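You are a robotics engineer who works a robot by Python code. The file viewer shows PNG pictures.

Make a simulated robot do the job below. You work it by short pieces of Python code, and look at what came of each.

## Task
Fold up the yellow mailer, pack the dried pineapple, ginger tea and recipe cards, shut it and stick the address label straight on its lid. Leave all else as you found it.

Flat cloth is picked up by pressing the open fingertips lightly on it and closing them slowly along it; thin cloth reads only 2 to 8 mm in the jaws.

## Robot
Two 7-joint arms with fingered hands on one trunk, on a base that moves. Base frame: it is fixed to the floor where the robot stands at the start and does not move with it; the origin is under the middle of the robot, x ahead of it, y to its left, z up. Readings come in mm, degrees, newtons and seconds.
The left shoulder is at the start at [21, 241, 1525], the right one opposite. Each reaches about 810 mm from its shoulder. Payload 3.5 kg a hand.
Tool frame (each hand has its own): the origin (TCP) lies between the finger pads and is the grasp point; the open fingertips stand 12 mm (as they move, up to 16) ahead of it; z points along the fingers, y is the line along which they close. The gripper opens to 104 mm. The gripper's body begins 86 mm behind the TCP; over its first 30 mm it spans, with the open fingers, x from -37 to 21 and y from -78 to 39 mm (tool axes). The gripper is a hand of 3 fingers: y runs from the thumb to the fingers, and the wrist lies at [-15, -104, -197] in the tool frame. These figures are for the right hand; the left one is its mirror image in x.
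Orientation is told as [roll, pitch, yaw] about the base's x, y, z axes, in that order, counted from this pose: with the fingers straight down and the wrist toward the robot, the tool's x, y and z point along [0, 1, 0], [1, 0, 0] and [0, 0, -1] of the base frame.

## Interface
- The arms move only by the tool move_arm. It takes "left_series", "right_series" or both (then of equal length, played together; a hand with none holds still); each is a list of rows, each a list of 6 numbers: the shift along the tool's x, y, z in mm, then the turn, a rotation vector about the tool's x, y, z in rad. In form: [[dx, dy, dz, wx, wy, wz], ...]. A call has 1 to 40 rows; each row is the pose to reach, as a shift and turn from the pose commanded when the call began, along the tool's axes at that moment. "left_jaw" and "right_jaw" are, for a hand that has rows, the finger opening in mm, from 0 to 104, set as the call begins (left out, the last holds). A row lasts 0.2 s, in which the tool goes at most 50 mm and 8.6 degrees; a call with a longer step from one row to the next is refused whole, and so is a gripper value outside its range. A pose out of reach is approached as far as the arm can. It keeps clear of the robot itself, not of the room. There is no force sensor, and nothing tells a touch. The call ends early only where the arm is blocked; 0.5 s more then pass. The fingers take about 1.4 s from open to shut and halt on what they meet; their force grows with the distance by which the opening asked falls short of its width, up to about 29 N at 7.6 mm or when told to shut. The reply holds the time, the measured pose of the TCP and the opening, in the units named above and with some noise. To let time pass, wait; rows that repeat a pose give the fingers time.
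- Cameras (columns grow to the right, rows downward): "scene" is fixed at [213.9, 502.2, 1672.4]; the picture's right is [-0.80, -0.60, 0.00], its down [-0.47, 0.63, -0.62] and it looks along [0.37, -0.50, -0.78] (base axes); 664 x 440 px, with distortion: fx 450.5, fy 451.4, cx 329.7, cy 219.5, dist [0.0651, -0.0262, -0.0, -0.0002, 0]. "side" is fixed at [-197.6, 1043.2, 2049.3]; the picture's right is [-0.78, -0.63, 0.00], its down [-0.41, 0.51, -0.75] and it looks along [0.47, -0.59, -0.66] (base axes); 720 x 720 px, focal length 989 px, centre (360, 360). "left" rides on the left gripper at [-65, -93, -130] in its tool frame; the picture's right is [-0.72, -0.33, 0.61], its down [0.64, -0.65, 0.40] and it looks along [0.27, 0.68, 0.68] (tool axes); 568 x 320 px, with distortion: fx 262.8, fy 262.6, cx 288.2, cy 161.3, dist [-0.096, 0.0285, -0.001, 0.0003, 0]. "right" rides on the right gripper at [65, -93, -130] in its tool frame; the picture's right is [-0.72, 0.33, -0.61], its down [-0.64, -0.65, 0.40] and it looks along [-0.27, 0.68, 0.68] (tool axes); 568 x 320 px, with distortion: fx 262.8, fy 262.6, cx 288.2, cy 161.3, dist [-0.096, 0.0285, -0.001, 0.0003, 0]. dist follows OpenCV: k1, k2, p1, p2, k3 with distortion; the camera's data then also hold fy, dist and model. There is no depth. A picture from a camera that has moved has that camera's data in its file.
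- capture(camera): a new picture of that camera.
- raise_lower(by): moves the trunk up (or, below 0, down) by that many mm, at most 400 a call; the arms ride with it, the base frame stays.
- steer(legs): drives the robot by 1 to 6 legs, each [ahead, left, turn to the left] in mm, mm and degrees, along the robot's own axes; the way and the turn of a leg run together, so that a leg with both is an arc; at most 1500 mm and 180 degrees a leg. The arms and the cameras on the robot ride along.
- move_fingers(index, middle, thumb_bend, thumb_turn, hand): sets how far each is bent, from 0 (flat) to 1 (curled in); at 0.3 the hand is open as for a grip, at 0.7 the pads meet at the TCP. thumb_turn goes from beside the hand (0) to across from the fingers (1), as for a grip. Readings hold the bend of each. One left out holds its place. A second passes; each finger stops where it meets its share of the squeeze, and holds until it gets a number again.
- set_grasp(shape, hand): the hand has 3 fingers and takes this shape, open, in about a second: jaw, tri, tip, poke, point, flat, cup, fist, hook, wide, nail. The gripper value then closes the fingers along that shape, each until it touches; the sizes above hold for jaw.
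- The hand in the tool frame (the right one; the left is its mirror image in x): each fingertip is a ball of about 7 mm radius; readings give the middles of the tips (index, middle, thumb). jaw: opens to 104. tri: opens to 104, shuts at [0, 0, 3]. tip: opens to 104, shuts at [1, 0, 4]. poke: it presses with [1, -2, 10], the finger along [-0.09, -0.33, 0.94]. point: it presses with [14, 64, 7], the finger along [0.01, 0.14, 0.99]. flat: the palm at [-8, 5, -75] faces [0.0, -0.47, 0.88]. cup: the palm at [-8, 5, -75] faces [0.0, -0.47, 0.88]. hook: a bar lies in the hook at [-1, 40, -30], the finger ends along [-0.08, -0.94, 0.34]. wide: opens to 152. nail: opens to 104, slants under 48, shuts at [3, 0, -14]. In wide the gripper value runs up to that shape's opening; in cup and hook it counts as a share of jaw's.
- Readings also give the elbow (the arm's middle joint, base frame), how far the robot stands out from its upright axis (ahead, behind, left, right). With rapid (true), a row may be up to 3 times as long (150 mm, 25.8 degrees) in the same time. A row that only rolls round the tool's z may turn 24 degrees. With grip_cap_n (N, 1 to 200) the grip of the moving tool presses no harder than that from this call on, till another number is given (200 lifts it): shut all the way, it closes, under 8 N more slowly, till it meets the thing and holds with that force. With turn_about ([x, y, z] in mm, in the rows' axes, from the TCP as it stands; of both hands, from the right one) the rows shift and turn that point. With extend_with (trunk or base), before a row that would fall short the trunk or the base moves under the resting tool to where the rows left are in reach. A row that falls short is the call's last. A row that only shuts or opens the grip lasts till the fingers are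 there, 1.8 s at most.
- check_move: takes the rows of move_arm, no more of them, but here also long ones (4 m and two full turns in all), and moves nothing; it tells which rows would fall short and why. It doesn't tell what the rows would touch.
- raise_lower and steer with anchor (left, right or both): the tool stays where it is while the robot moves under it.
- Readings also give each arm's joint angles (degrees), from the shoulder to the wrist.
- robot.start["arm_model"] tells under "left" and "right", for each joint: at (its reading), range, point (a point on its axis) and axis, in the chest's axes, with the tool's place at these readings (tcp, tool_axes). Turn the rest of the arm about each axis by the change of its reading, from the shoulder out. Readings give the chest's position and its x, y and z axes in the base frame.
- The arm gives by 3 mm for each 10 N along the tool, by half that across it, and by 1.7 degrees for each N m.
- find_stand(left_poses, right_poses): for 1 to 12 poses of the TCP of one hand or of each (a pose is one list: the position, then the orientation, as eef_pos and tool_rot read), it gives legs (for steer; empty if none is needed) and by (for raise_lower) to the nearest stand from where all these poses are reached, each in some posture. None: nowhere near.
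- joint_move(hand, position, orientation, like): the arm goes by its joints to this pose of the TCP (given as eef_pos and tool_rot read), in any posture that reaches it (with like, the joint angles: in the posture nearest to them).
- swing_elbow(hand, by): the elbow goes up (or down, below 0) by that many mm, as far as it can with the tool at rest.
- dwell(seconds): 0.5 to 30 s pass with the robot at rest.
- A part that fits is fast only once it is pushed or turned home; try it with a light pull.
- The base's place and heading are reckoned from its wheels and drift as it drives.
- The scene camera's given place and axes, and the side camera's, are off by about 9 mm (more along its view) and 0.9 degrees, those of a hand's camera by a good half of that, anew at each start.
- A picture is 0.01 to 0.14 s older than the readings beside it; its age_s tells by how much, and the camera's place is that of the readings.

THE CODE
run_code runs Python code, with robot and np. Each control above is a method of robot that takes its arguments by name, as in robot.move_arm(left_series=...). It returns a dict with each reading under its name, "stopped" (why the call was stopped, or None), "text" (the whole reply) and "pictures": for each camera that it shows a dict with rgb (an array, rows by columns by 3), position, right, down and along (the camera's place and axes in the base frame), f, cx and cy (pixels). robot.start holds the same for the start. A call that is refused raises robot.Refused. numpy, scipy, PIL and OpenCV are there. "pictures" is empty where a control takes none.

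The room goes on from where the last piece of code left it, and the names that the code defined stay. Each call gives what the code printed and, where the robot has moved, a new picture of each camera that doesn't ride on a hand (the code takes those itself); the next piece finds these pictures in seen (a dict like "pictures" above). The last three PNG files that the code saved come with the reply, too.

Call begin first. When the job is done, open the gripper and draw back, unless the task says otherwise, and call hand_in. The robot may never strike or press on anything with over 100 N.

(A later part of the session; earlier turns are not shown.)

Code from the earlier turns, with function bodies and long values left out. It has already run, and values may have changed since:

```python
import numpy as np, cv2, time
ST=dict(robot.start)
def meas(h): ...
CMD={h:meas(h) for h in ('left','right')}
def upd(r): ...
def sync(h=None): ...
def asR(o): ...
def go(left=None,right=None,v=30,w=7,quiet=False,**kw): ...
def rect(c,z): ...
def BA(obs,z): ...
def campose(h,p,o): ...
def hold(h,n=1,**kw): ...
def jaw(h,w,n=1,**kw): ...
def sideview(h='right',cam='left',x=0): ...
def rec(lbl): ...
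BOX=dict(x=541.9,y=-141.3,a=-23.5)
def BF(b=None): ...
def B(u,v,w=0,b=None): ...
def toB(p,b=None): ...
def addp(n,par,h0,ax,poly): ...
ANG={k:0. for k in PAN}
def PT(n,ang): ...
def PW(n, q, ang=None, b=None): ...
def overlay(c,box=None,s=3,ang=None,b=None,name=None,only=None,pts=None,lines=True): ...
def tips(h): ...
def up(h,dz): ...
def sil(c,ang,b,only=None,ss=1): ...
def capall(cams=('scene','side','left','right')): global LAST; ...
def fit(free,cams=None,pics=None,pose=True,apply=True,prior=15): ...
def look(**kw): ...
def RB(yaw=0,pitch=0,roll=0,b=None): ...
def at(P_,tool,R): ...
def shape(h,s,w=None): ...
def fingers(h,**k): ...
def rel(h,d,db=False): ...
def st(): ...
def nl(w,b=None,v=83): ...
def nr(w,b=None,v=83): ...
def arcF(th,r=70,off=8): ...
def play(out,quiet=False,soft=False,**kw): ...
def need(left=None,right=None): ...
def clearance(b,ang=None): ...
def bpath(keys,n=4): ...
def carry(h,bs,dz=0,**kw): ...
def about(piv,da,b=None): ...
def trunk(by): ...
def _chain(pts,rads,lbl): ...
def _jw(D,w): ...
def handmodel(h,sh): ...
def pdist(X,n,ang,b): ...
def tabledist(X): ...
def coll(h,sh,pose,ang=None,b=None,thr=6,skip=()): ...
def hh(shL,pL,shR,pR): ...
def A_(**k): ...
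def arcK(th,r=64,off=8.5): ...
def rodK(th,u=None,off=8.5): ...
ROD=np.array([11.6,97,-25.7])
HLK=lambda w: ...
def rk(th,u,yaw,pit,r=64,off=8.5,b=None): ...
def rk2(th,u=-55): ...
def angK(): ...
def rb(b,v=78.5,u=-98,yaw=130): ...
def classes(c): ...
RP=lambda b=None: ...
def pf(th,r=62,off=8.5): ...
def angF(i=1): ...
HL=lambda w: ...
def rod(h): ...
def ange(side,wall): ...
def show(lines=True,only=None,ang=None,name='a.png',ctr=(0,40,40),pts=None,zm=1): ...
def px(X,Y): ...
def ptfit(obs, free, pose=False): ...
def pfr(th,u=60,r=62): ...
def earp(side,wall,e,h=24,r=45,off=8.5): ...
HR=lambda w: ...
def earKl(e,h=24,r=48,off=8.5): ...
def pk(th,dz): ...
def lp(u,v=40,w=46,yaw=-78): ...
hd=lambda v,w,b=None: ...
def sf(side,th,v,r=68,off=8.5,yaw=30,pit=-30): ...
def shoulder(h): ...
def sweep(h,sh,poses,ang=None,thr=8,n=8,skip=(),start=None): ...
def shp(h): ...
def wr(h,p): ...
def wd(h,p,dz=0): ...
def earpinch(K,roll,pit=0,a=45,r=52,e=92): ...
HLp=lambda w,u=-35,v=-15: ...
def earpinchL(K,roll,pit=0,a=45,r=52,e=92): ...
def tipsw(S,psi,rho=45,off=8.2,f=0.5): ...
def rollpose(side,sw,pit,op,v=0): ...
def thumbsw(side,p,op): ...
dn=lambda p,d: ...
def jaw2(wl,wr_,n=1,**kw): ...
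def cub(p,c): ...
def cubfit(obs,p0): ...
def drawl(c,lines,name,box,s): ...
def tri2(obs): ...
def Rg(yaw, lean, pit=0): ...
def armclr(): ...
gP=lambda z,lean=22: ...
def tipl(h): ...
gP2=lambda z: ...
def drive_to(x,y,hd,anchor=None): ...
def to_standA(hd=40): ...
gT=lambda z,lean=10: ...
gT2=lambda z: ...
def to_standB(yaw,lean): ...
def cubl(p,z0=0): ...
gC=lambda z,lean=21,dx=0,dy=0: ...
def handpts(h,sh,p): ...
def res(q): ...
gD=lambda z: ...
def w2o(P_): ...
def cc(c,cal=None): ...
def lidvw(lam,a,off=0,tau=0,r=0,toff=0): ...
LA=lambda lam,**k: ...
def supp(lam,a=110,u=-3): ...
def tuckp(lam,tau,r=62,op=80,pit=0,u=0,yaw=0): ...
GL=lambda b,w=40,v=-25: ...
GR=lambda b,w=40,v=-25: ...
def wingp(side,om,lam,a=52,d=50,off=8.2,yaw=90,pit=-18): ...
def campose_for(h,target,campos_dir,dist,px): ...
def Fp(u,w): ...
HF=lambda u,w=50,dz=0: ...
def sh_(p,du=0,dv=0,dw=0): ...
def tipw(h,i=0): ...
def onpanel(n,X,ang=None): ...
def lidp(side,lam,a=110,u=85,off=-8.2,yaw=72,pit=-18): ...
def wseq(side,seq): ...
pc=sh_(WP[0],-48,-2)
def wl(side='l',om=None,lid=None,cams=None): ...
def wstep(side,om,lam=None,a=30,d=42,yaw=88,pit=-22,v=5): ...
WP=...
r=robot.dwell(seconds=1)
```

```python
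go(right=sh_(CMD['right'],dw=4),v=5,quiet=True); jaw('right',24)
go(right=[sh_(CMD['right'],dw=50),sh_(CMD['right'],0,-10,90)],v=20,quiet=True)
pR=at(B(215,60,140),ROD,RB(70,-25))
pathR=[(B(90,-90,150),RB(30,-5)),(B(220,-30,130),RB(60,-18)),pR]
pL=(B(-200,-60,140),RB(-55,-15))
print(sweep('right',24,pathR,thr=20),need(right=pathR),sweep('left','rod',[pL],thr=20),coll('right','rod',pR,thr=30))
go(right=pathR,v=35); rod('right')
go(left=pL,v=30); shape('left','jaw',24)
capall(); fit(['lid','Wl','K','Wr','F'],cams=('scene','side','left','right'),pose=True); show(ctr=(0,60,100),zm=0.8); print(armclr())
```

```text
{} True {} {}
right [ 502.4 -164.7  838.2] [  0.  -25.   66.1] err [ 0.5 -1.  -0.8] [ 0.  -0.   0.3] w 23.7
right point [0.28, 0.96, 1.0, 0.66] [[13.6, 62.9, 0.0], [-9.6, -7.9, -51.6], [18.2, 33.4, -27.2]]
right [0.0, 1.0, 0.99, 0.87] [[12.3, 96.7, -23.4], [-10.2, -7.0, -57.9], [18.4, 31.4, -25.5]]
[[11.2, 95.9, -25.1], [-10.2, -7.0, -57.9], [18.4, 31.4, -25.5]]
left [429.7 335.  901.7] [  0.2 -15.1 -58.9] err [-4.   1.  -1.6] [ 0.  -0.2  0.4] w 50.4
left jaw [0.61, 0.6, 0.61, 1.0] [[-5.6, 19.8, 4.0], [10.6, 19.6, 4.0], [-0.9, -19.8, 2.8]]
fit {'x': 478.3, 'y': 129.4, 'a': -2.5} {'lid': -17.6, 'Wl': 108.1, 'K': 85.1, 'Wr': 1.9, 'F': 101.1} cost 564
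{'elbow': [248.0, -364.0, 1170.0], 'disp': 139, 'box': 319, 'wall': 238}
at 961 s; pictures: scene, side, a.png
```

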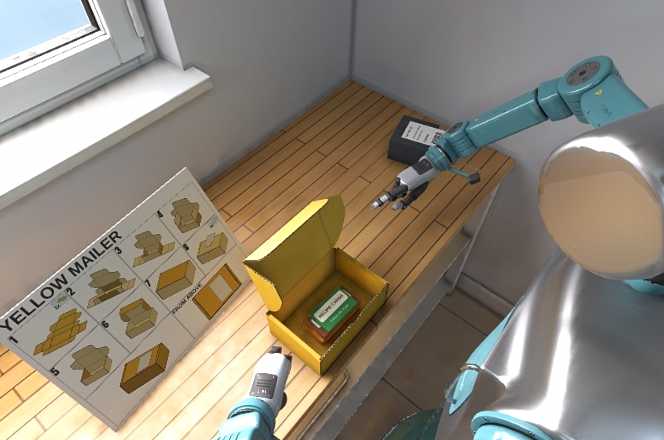

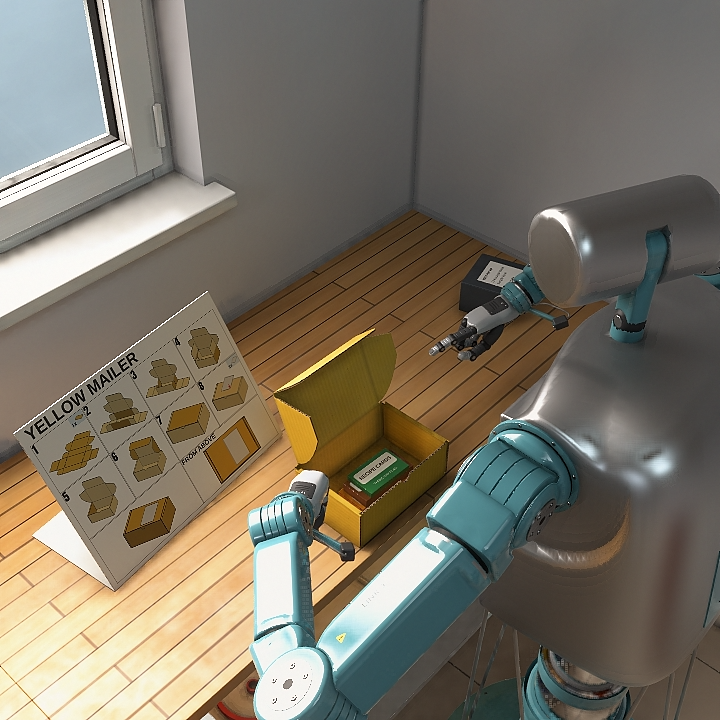

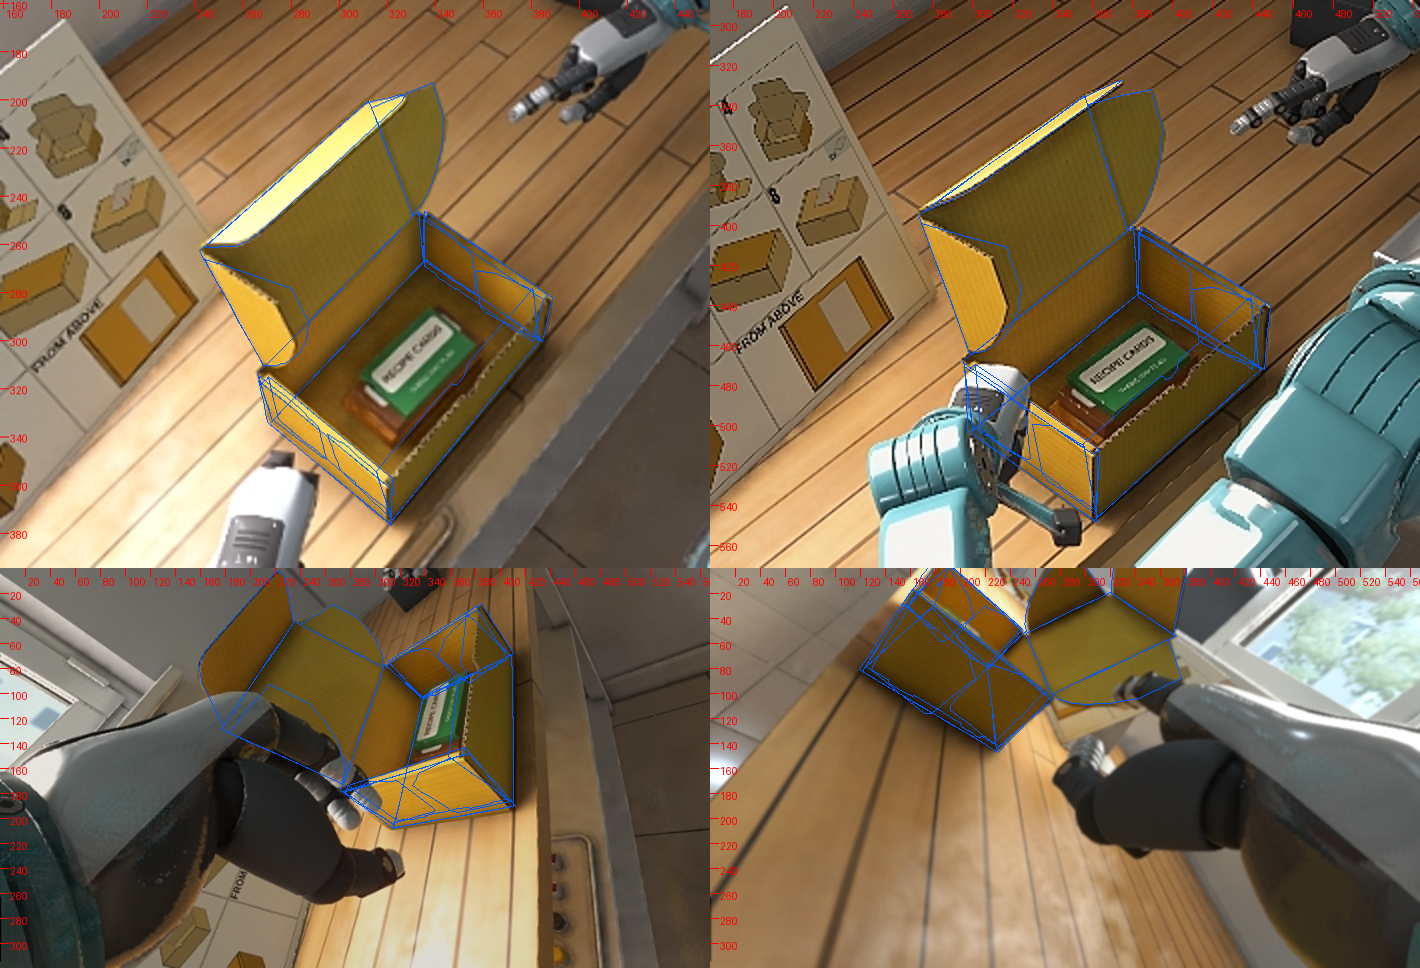

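```python
ANG.update(Wl=90,F=87,Wr=0); fit(['lid','K'],pose=True); A0=dict(ANG)
pathL=[(B(-90,-100,145),RB(-25,-5)),(B(30,-90,130),RB(0,0)),(B(30,-74,100),RB(0,0)),HF(30,55)]
print(sweep('left',24,pathL,thr=10),need(left=pathL))
go(left=pathL[:3],v=35)
WP=wseq('r',[(-15,-23,85,76,-26,34,41),(0,-22,85,80,-26,34,41),(14,-14,88,84,-24,33,41),(27,-8,91,86,-22,34,42),(40,-5,92,86,-22,40,43),(54,-4,92,88,-20,46,43),(68,-6,92,88,-22,52,44)])
pc=sh_(WP[0],50,-2)
print(sweep('right','rod',[pc,WP[0]],thr=12),need(right=[pc]+WP))
look(ctr=(0,60,100),zm=0.8)
```

```text
fit {'x': 478.7, 'y': 129.3, 'a': -2.7} {'lid': -17.6, 'K': 85.5} cost 571
['left hand would fall short: row 1, 2, 3, 4 (row 1: joint 4, 7 at its end (1 is at the shoulder); short by 37.0 mm and 10.0 degrees; another posture of the arm reaches the last pose; with extend_with the robot looks for a place from which the rows are in reach)']
{'F:thu2': (9, np.float64(3.25)), 'F:ind2': (9, np.float64(3.75)), 'F:mid2': (10, np.float64(3.88))} False
STOP: None | ['left hand out of reach, approached as far as the arm can: row 4 (row 4: joint 4, 7 at its end (1 is at the shoulder); short by 12.0 mm and 3.0 degrees)']
left [396.  258.3 905.1] [ -0.4  -8.  -36.9] err [ -7.4 155.4  41.8] [ -3.1  -7.5 -34.2] w 22.1
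Traceback (most recent call last):
  File "code200", line 4, in <module>
    go(left=pathL[:3],v=35)
    ~~^^^^^^^^^^^^^^^^^^^^^
  File "code5", line 41, in go
    return play(plan(f(left),f(right),v,w),quiet,**kw)
  File "code34", line 5, in play
    if not ok and not soft: raise RuntimeError('move stopped')
                            ^^^^^^^^^^^^^^^^^^^^^^^^^^^^^^^^^^
RuntimeError: move stopped
at 962 s; pictures: scene, side
```

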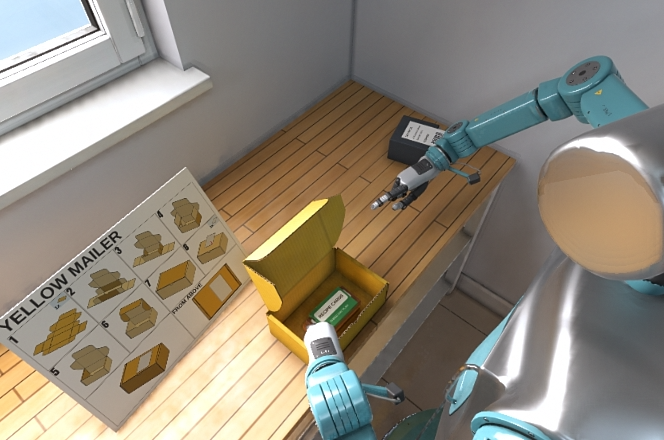

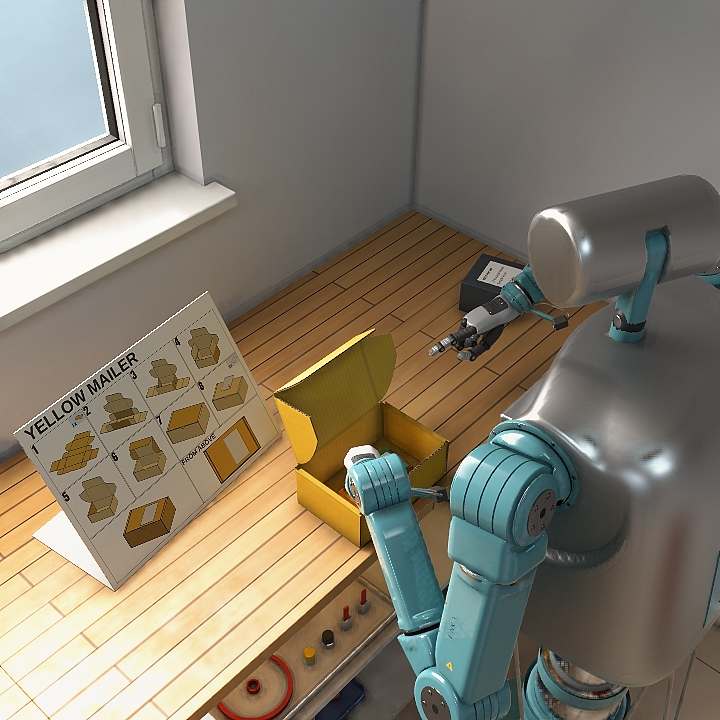

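```python
sync(); print(ST['left_elbow'],ST['left_joint angles'],ST['chest position'])
r=robot.swing_elbow(hand='left',by=200); upd(r); sync(); print(r['stopped'],ST['left_elbow'],ST['left_joint angles'],ST['left_eef_pos'])
pathL=[(B(-60,-80,135),RB(-20,-3)),(B(30,-80,120),RB(0,0)),(B(30,-74,100),RB(0,0)),HF(30,55)]
print(sweep('left',24,pathL,thr=10),need(left=pathL))
```

```text
[92.7, 445.8, 929.5] [-3.9, 14.9, -11.8, 143.7, -156.7, 84.7, 172.5] [84.3, 135.7, 1226.7]
None [92.7, 445.8, 929.5] [-3.8, 15.0, -11.8, 143.7, -156.6, 84.7, 172.4] [397.9, 256.1, 905.5]
['left hand would fall short: row 1, 2, 3, 4 (row 1: joint 4, 5, 7 at its end (1 is at the shoulder); short by 50.0 mm and 12.0 degrees; another posture of the arm reaches the last pose; with extend_with the robot looks for a place from which the rows are in reach)']
{'F:thu2': (9, np.float64(3.25)), 'F:ind2': (9, np.float64(3.75)), 'F:mid2': (10, np.float64(3.88))} False
at 963 s; pictures: scene, side
```

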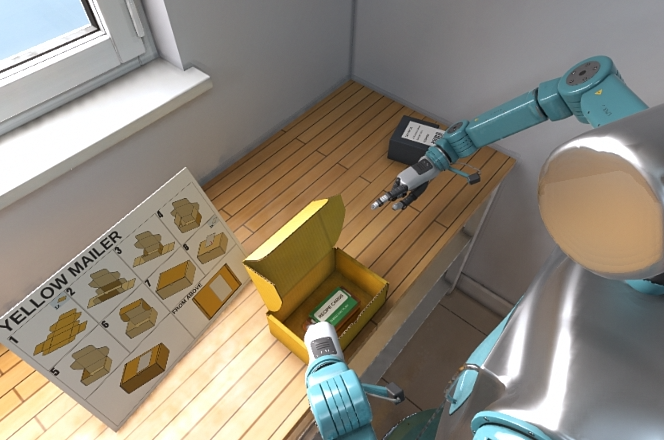

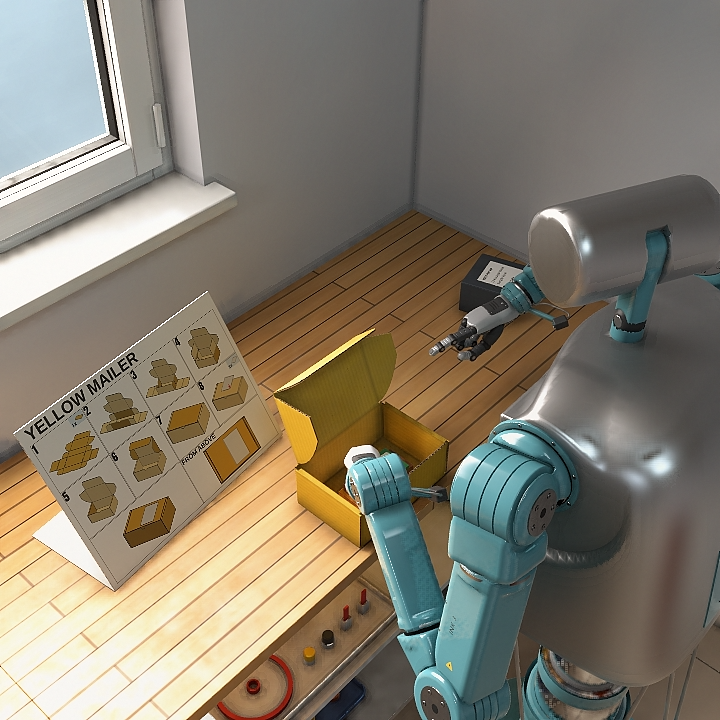

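```python
am=robot.start['arm_model']
for h in('left','right'):
    m=am[h]; print(h,type(m), m.keys() if isinstance(m,dict) else len(m))
    js=m['joints'] if isinstance(m,dict) and 'joints' in m else m
    print(js)
print(ST['right_joint angles'])
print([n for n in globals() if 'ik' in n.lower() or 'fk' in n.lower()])
```

```text
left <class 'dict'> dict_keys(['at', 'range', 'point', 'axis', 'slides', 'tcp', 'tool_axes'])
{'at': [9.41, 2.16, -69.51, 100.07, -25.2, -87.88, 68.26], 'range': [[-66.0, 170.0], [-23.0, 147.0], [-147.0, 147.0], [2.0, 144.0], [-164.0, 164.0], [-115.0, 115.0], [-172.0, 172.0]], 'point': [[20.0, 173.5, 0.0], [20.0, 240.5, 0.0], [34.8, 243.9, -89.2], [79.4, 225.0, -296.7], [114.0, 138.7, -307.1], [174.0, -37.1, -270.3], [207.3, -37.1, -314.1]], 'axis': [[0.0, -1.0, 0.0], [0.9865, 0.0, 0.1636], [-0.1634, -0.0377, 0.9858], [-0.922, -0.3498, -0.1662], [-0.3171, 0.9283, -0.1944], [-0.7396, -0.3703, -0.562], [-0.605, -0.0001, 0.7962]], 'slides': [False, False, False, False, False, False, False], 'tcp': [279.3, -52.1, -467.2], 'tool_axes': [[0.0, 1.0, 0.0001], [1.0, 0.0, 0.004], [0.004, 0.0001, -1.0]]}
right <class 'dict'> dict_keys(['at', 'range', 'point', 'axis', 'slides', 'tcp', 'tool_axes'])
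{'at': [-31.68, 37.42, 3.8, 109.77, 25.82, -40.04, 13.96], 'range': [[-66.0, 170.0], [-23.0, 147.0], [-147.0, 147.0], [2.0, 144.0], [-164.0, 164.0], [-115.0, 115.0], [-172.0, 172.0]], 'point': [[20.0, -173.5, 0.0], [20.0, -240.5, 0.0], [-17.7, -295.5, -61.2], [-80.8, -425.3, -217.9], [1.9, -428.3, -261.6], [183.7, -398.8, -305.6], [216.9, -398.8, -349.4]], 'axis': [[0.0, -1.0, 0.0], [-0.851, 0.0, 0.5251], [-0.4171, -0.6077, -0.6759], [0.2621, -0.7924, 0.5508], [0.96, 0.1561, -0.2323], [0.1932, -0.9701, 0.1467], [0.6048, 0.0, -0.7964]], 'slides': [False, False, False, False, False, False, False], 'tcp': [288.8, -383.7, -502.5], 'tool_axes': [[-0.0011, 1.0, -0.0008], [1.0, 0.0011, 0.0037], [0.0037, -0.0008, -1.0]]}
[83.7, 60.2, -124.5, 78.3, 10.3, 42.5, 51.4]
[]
at 963 s; pictures: none, as the robot has not moved
```

```python
from scipy.spatial.transform import Rotation as Ro
from scipy.optimize import least_squares
def FK(h,q,pts=False):
    m=am[h]; T=np.eye(4); Ps=[]
    for i in range(7):
        p=np.array(m['point'][i]); Ps.append((T@np.r_[p,1])[:3])
        R=Ro.from_rotvec(np.array(m['axis'][i])*np.radians(q[i]-m['at'][i])).as_matrix(); A=np.eye(4); A[:3,:3]=R; A[:3,3]=p-R@p; T=T@A
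    C=np.array(ST['chest axes']).T; c=np.array(ST['chest position'])
    p=c+C@(T@np.r_[m['tcp'],1])[:3]; R=C@T[:3,:3]@np.array(m['tool_axes']).T
    return (p,R,np.array([c+C@x for x in Ps])) if pts else (p,R)
p,R=FK('left',ST['left_joint angles']); print(p,ST['left_eef_pos'],np.degrees(Ro.from_matrix(R.T@asR(meas('left')[1])).magnitude()))
def IK(h,pose,q0,wq=.02):
    lo,hi=np.array(am[h]['range']).T
    def res(q):
        p,R=FK(h,q); return np.r_[p-pose[0],200*Ro.from_matrix(R.T@asR(pose[1])).as_rotvec(),wq*(q-q0)]
    s=least_squares(res,np.clip(q0,lo+3,hi-3),bounds=(lo+2,hi-2)); return s.x,np.linalg.norm(res(s.x)[:6])
qn=np.array([40,30,-70,100,0,-40,20.])
for p in [pathL[0],pathL[1],HF(30,55),((330,400,1040),RB(-45,-20))]:
    q,e=IK('left',(np.array(p[0]),p[1]),qn); print(np.round(q),round(e,1),np.round(FK('left',q,True)[2][3]))
```

```text
[397.65340988 257.16524032 905.44610743] [397.9, 256.1, 905.5] 0.09990117122616249
[ 28.  30. -57. 138.   7. -93.  47.] 0.0 [235. 498. 976.]
[  21.   -0.  -59.  120.  -20. -107.   50.] 0.0 [202. 345. 937.]
[ 18.   3. -60. 111. -20. -94.  55.] 0.0 [188. 364. 931.]
[ 109.  122. -109.  142.  120.  -43.  -45.] 30.0 [  -9.  649. 1185.]
at 963 s; pictures: none, as the robot has not moved
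```

```python
trunk(170); sync()
print(ST['left_eef_pos'],ST['right_eef_pos'],ST['chest position'])
q0=np.array(ST['left_joint angles'])
for tgt in [((400,330,1075),RB(-35,-10)),((390,250,1070),RB(-20,0))]:
    q1,e=IK('left',(np.array(tgt[0]),tgt[1]),np.array([25,20,-58,125,0,-95,50.])); print(np.round(q1),e)
    for t in np.linspace(0,1,9):
        p,R,Ps=FK('left',q0*(1-t)+q1*t,True); print('  ',np.round(p),np.round(Ps[5]),np.round(Ps[3]),coll('left',24,(p,R),thr=60))
```

```text
stopped None [61.4, 136.0, 1337.8]
left [398.  255.8 905.6] [ -0.5  -8.  -37. ] err [ 0.1 -0.3  0.1] [-0.1  0.1 -0. ] w 22.1
right [ 501.1 -164.2  836.5] [ -0.1 -25.   66.1] err [-1.   0.4 -1.4] [0. 0. 0.] w 50.4
[398.0, 255.8, 905.6] [501.1, -164.2, 836.5] [61.4, 136.0, 1337.8]
[ 28.  77. -44. 142.  47. -46.  33.] 8.509178588558727
   [398. 256. 905.] [ 304.  349. 1085.] [  44.  446. 1046.] {'F:ind2': 50, 'F:mid2': 52, 'F:thu2': 56, 'eFl:ind2': 53, 'eFl:mid2': 54, 'eFl:thu2': 58, 'Sl:ind2': 52, 'Sl:mid2': 52, 'Sl:thu2': 57, 'Pl:ind2': 52, 'Pl:mid2': 52, 'Pl:thu2': 59, 'Il:ind2': 52, 'Il:mid2': 54}
   [416. 197. 987.] [ 316.  355. 1110.] [  73.  483. 1054.] {}
   [ 415.  166. 1074.] [ 324.  362. 1133.] [ 100.  518. 1070.] {}
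   [ 417.  164. 1149.] [ 328.  370. 1155.] [ 124.  551. 1092.] {}
   [ 433.  182. 1195.] [ 330.  379. 1176.] [ 144.  581. 1120.] {}
   [ 458.  208. 1204.] [ 329.  390. 1195.] [ 158.  607. 1154.] {}
   [ 474.  240. 1175.] [ 325.  402. 1214.] [ 165.  630. 1191.] {}
   [ 461.  282. 1122.] [ 320.  416. 1232.] [ 164.  649. 1230.] {}
   [ 406.  331. 1073.] [ 312.  431. 1250.] [ 157.  663. 1269.] {}
[  31.   35.  -42.  142.   29. -101.   43.] 9.711612540583426
   [398. 256. 905.] [ 304.  349. 1085.] [  44.  446. 1046.] {'F:ind2': 50, 'F:mid2': 52, 'F:thu2': 56, 'eFl:ind2': 53, 'eFl:mid2': 54, 'eFl:thu2': 58, 'Sl:ind2': 52, 'Sl:mid2': 52, 'Sl:thu2': 57, 'Pl:ind2': 52, 'Pl:mid2': 52, 'Pl:thu2': 59, 'Il:ind2': 52, 'Il:mid2': 54}
   [ 442.  177. 1023.] [ 317.  339. 1114.] [  72.  456. 1045.] {}
   [ 461.  152. 1151.] [ 326.  330. 1141.] [ 100.  466. 1048.] {}
   [ 479.  174. 1246.] [ 331.  322. 1167.] [ 127.  476. 1054.] {}
   [ 507.  211. 1284.] [ 332.  315. 1192.] [ 153.  487. 1062.] {}
   [ 534.  231. 1262.] [ 330.  309. 1214.] [ 177.  496. 1073.] {}
   [ 533.  228. 1198.] [ 326.  305. 1234.] [ 200.  506. 1087.] {}
   [ 484.  222. 1123.] [ 320.  302. 1252.] [ 221.  516. 1102.] {}
   [ 397.  248. 1068.] [ 312.  301. 1268.] [ 239.  526. 1120.] {}
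at 965 s; pictures: scene, side
```

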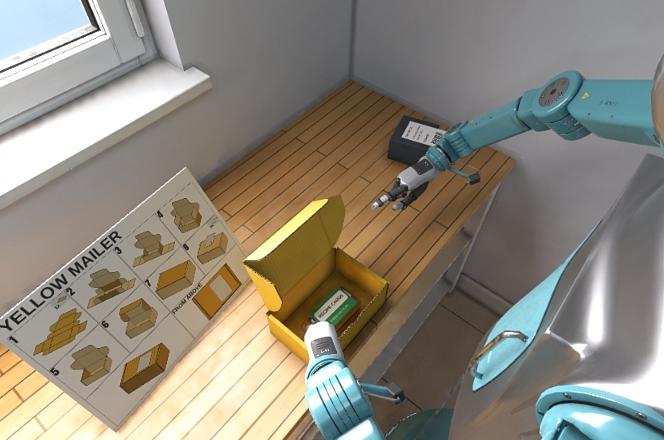

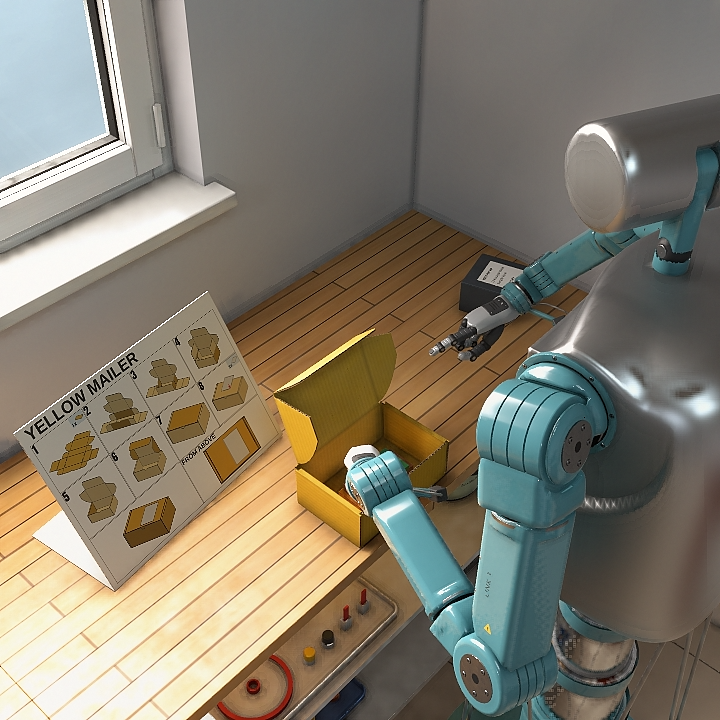

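```python
P1=(np.array([450,340,1030.]),RB(-50,-15))
path=[(np.array([410,290,950.]),RB(-42,-12)),P1]
print(need(left=path),sweep('left',24,path,thr=40))
go(left=path,v=30)
q0=np.array(ST['left_joint angles']); print(q0)
tgt=(np.array([450,320,1030.]),RB(-35,-10))
q1,e=IK('left',tgt,np.array([30,20,-50,125,10,-95,45.])); print(np.round(q1),e)
for t in np.linspace(0,1,9):
    p,R,Ps=FK('left',q0*(1-t)+q1*t,True); print('  ',np.round(p),np.round(Ps[5]),np.round(Ps[3]),coll('left',24,(p,R),thr=80))
```

```text
True {}
left [ 449.5  342.8 1031.2] [  0.1 -14.8 -52.8] err [-0.5  2.8  1.2] [ 0.2  0.  -0.1] w 22.1
[   2.    28.5    5.3  122.7 -116.9   76.9  146.9]
[ 20.  61. -37. 130.  43. -51.  22.] 0.021821375175439403
   [ 449.  342. 1031.] [ 369.  471. 1195.] [ 120.  521. 1076.] {}
   [ 456.  276. 1102.] [ 373.  457. 1204.] [ 131.  536. 1086.] {}
   [ 456.  239. 1177.] [ 374.  444. 1210.] [ 141.  551. 1099.] {}
   [ 465.  230. 1237.] [ 374.  433. 1213.] [ 149.  566. 1112.] {}
   [ 491.  242. 1264.] [ 372.  425. 1215.] [ 156.  580. 1127.] {}
   [ 522.  260. 1248.] [ 368.  419. 1215.] [ 162.  593. 1142.] {}
   [ 538.  277. 1189.] [ 363.  415. 1213.] [ 166.  606. 1158.] {}
   [ 517.  296. 1106.] [ 357.  414. 1210.] [ 168.  617. 1176.] {}
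   [ 450.  320. 1030.] [ 351.  416. 1206.] [ 169.  628. 1193.] {}
at 967 s; pictures: scene, side
```

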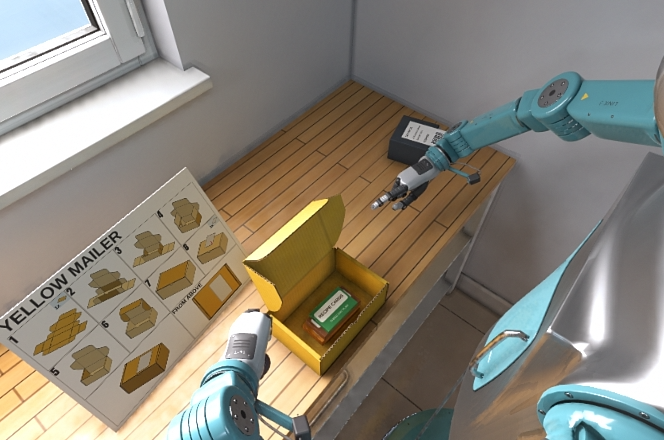

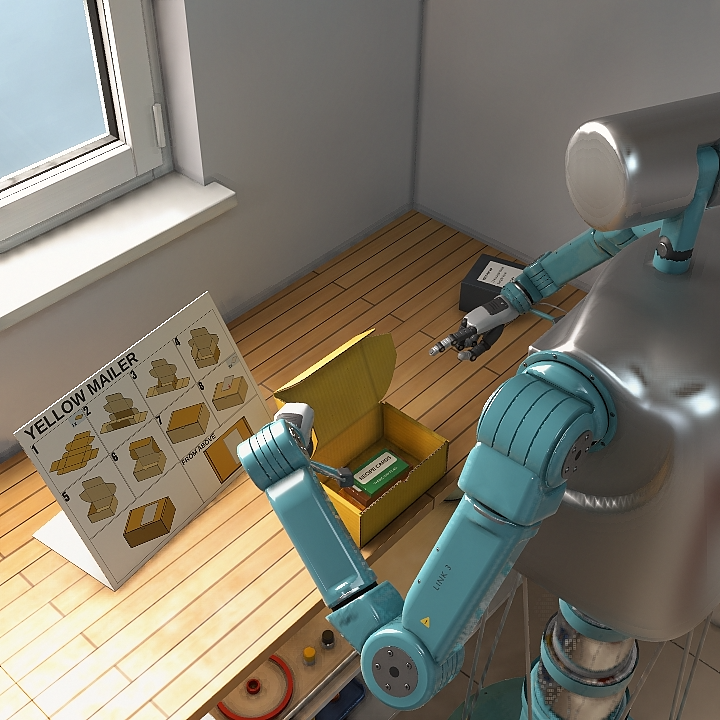

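```python
try:
    r=robot.joint_move(hand='left',position=[float(x) for x in tgt[0]],orientation=[0,-10,BOX['a']-35],like=[float(x) for x in q1]); upd(r); sync(); print(r['stopped'],ST['left_joint angles'],ST['left_eef_pos'],ST['left_elbow'])
except robot.Refused as e: print('refused',e)
```

```text
None [20.6, 61.4, -37.4, 130.2, 43.0, -50.7, 21.7] [448.4, 319.5, 1029.7] [170.3, 628.7, 1196.0]
at 971 s; pictures: scene, side
```

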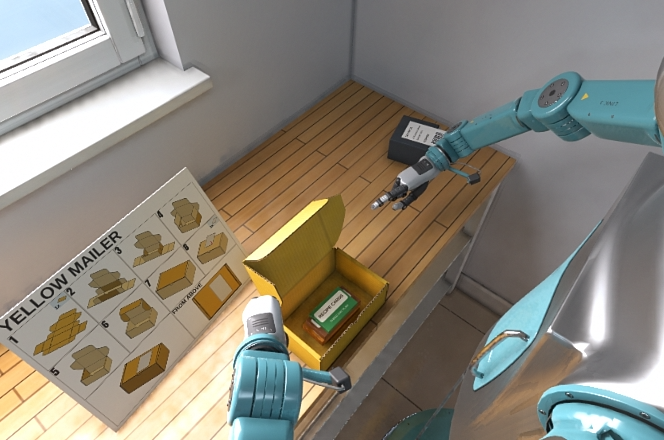

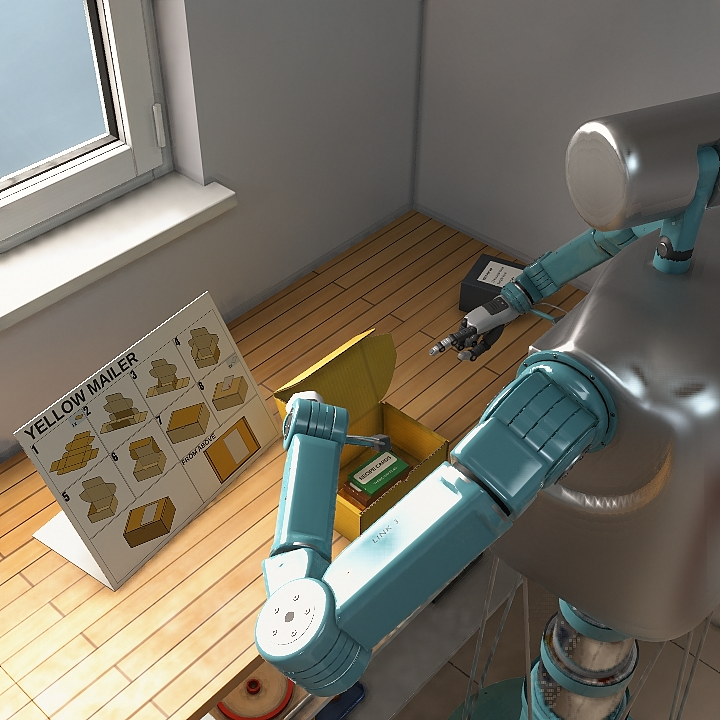

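```python
pathL=[(B(-80,-70,190),RB(-20,-3)),(B(30,-76,130),RB(0,0)),(B(30,-74,100),RB(0,0)),HF(30,55)]
print(sweep('left',24,pathL,thr=10)); assert need(left=pathL)
go(left=pathL[:3],v=35)
trunk(-110)
print(ST['left_joint angles'],need(left=pathL[3]))
WP=wseq('r',[(-15,-23,85,76,-26,34,41),(0,-22,85,80,-26,34,41),(14,-14,88,84,-24,33,41),(27,-8,91,86,-22,34,42),(40,-5,92,86,-22,40,43),(54,-4,92,88,-20,46,43),(68,-6,92,88,-22,52,44)])
pc=sh_(WP[0],50,-2)
print(sweep('right','rod',[pc,WP[0]],thr=12),need(right=[pc]+WP))
look(ctr=(0,60,100),zm=0.8)
```

```text
{'F:thu2': (9, np.float64(3.25)), 'F:ind2': (9, np.float64(3.75)), 'F:mid2': (10, np.float64(3.88))}
left [405.8 105.  862.3] [ 0.2 -0.3 -2.6] err [ 2.4  2.1 -1. ] [ 0.2 -0.3  0.1] w 22.1
stopped None [83.1, 135.1, 1232.7]
left [408.2 104.3 863.7] [ 0.1 -0.4 -2.8] err [4.8 1.4 0.4] [ 0.1 -0.4 -0.1] w 22.1
right [ 500.9 -164.2  838.1] [ -0.1 -25.   66. ] err [-0.2  0.   1.2] [-0.  -0.  -0.1] w 50.4
[19.1, 0.8, -57.5, 115.8, -20.2, -100.5, 50.8] True
-15 [137. 107. 105.] {'Wr:ind1': 2} 171 551 593.0
0 [141.  97. 110.] {'Wr:ind1': -5} 165 557 589.0
14 [142.  79. 114.] {'Wr:ind2': 0} 152 549 589.0
27 [141.  62. 117.] {'Wr:ind2': 0} 139 536 581.0
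40 [138.  49. 123.] {'Wr:ind2': 0} 127 522 569.0
54 [132.  40. 129.] {'Wr:ind2': 0} 115 512 569.0
68 [124.  35. 137.] {'Wr:ind2': 0} 104 507 564.0
{'Wr:ind2': (10, np.float64(1.62)), 'Wr:ind1': (3, np.float64(2.0))} True
at 975 s; pictures: scene, side, a.png
```

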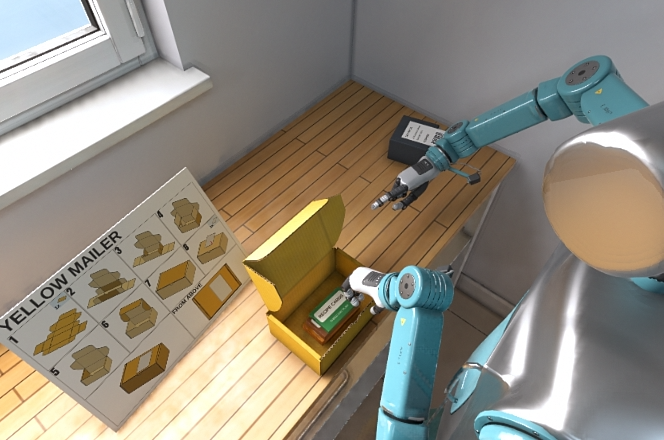

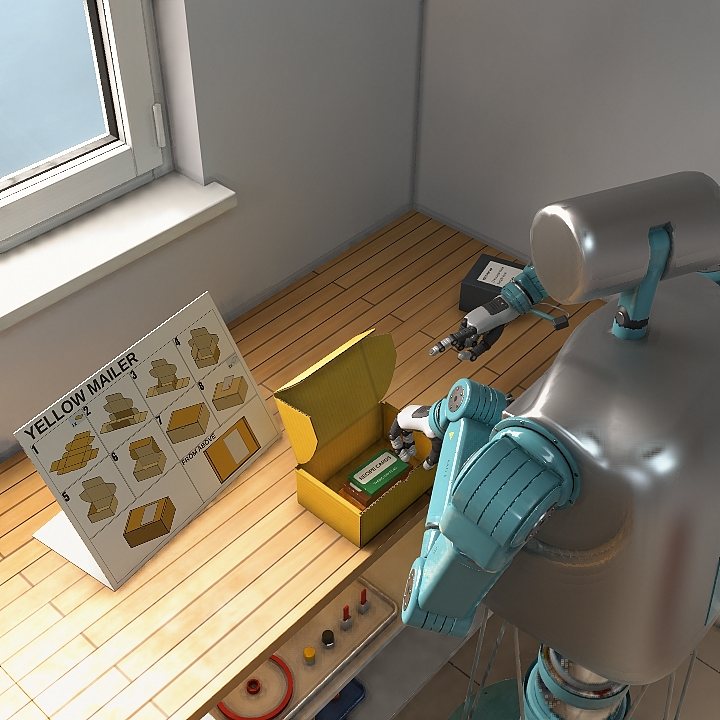

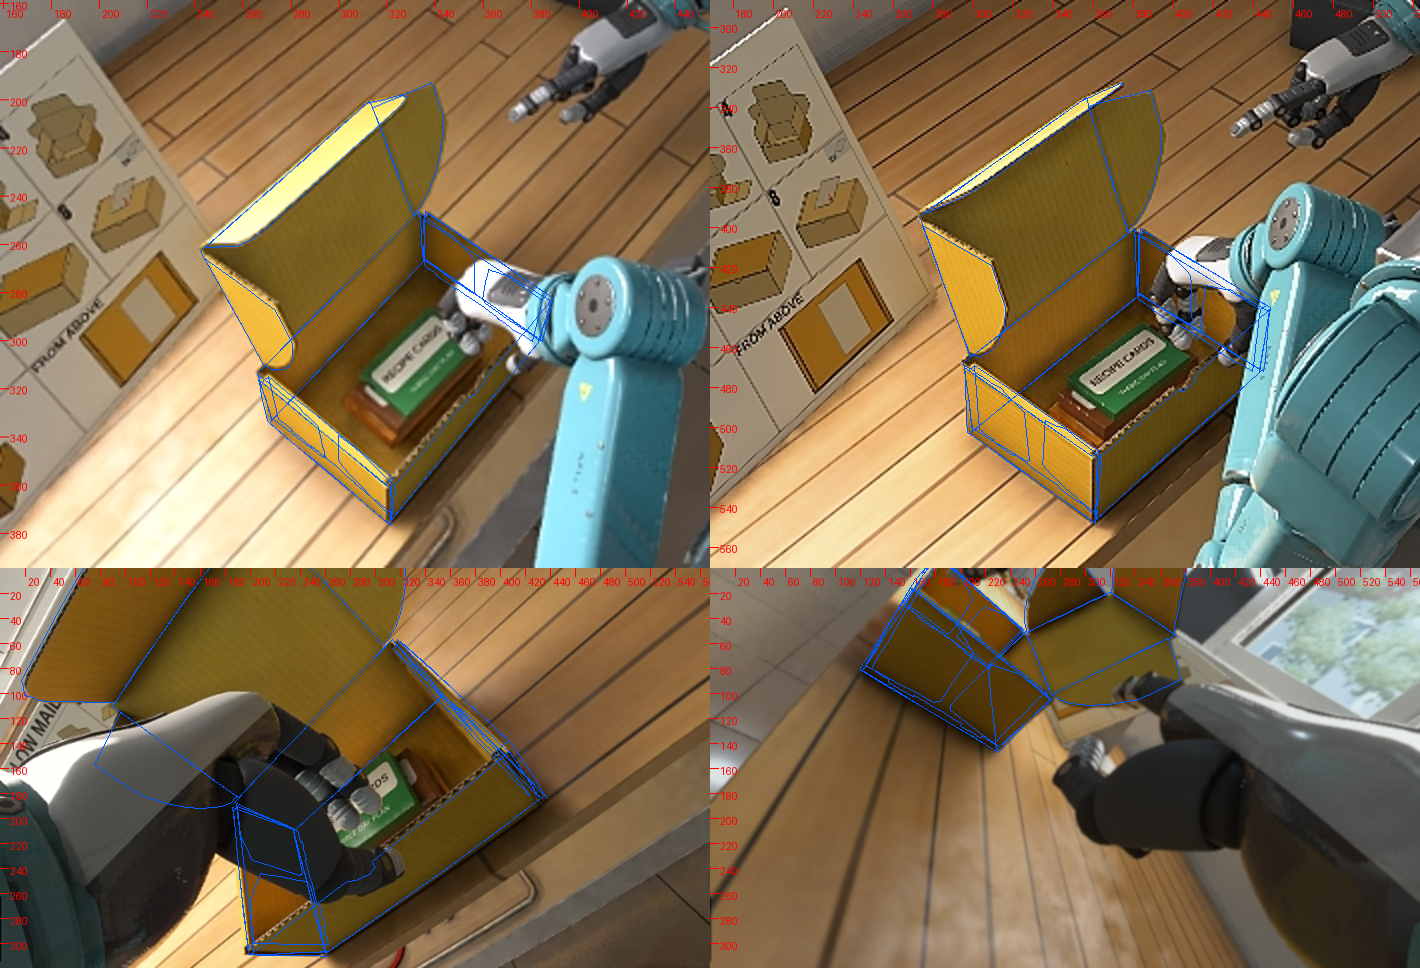

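```python
sync()
go(left=[pathL[2],HF(30,55)],v=15)
r=jaw('left',0,grip_cap_n=25); print(ST['left_fingertips'])
go(left=HF(30,55,-4),v=5)
WP[0]=wingp('r',-20,-23,yaw=80,pit=-26,a=34,d=41); WP[1]=wingp('r',0,-22,yaw=84,pit=-26,a=34,d=41); pc=sh_(WP[0],50,-2)
print(sweep('right','rod',[pc,WP[0]],thr=12)); assert need(right=[pc]+WP)
go(right=[pc,WP[0]],v=22,quiet=True)
go(right=WP[1:5],v=8); ANG.update(K=91); wl('r',36,-6)
```

```text
left [402.  103.3 816.5] [-0.1  0.1 -2.6] err [-2.5  0.5 -1.7] [-0.1  0.1  0.1] w 22.1
[[-7.2, 5.1, 3.2], [12.3, 6.0, 4.4], [-0.7, -6.9, 3.0]]
left [402.4 103.7 816.9] [-0.4 -0.3 -2.6] err [-2.1  0.9  2.7] [-0.4 -0.3  0.1] w 0.0
{'Wr:ind2': (12, np.float64(1.62)), 'Wr:ind1': (6, np.float64(2.0))}
right [523.8 -92.3 825. ] [  0.4 -21.8  82.5] err [ 0.2 -0.1 -1.3] [-0.2  0.4 -0.6] w 53.1
fit {'x': 478.7, 'y': 129.3, 'a': -2.7} {'lid': -10.0, 'Wr': 18.5, 'K': 98.5} cost 1391
[11.2, 99.1, -26.8] d,a,off [37.2 42.7 -4.3] lam -1.5
at 983 s; pictures: scene, side, a.png
```

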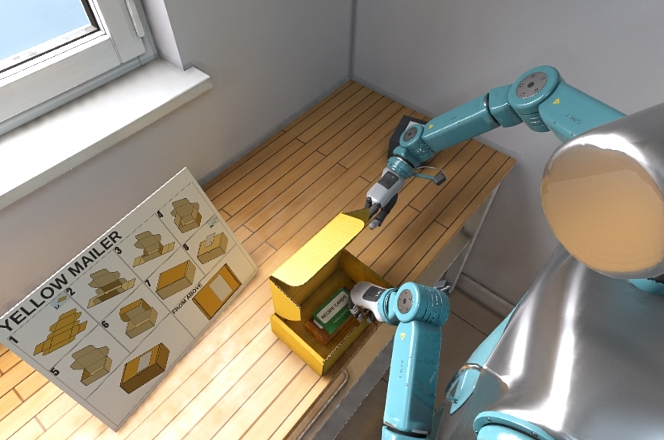

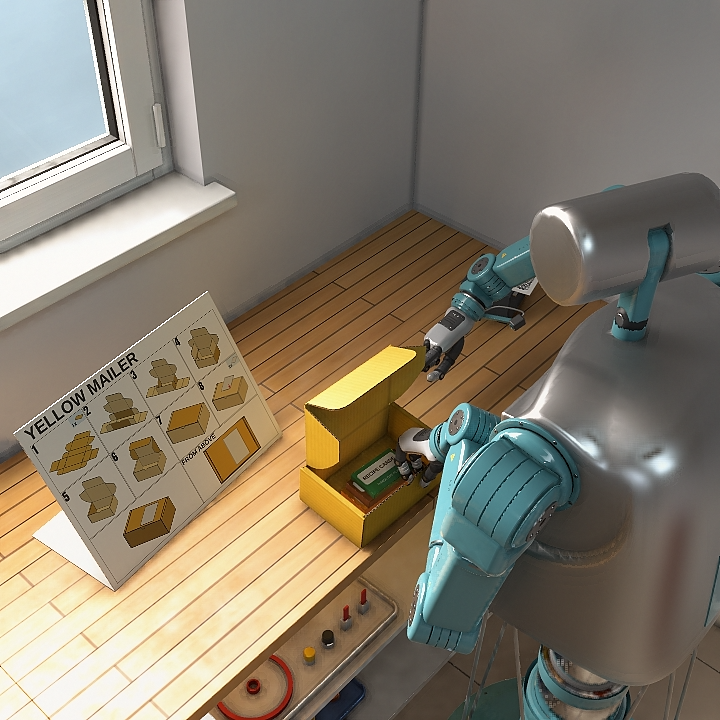

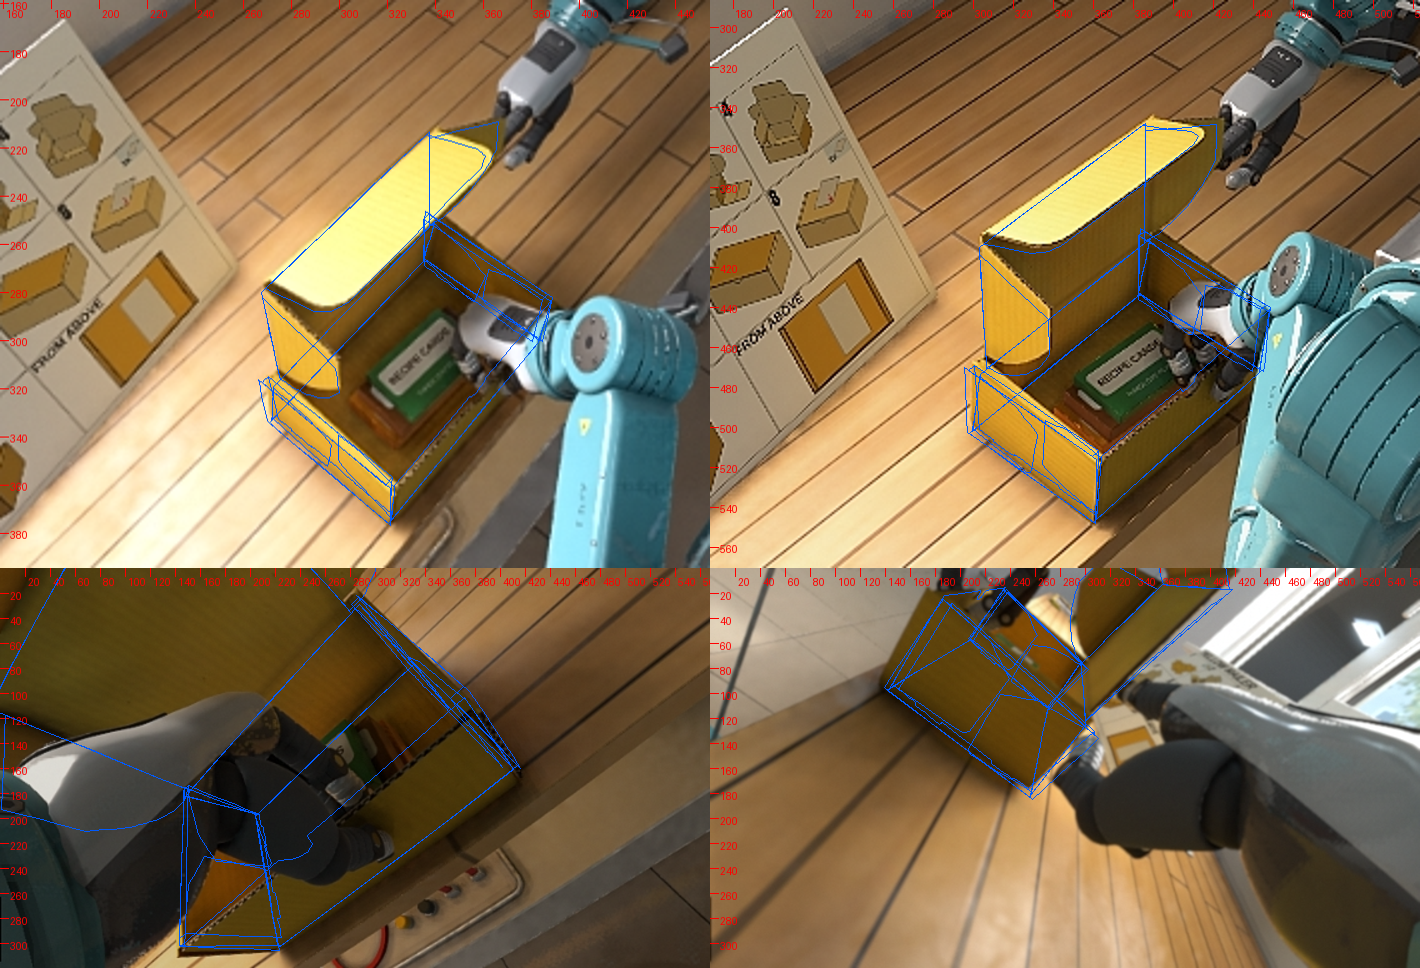

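```python
ANG.update(K=97)
wstep('r',38,-3,a=44,d=42,yaw=86); wl('r',36)
print(ST['left_fingertips'])
```

```text
tip to [138.  43. 126.] from [137.  51. 123.]
right [518.4 -92.6 828.1] [  0.5 -21.9  82.3] err [ 1.2 -0.8 -0.9] [-0.   0.5 -0.8] w 56.2
fit {'x': 478.7, 'y': 129.3, 'a': -2.7} {'lid': -0.8, 'Wr': 20.2, 'K': 97.0} cost 1328
[14.6, 101.8, -32.4] d,a,off [38.2 53.6 -2.1] lam 6.2
[[-7.3, 3.5, 3.0], [11.1, 4.3, 4.0], [0.0, -8.1, 2.9]]
at 984 s; pictures: scene, side, a.png
```

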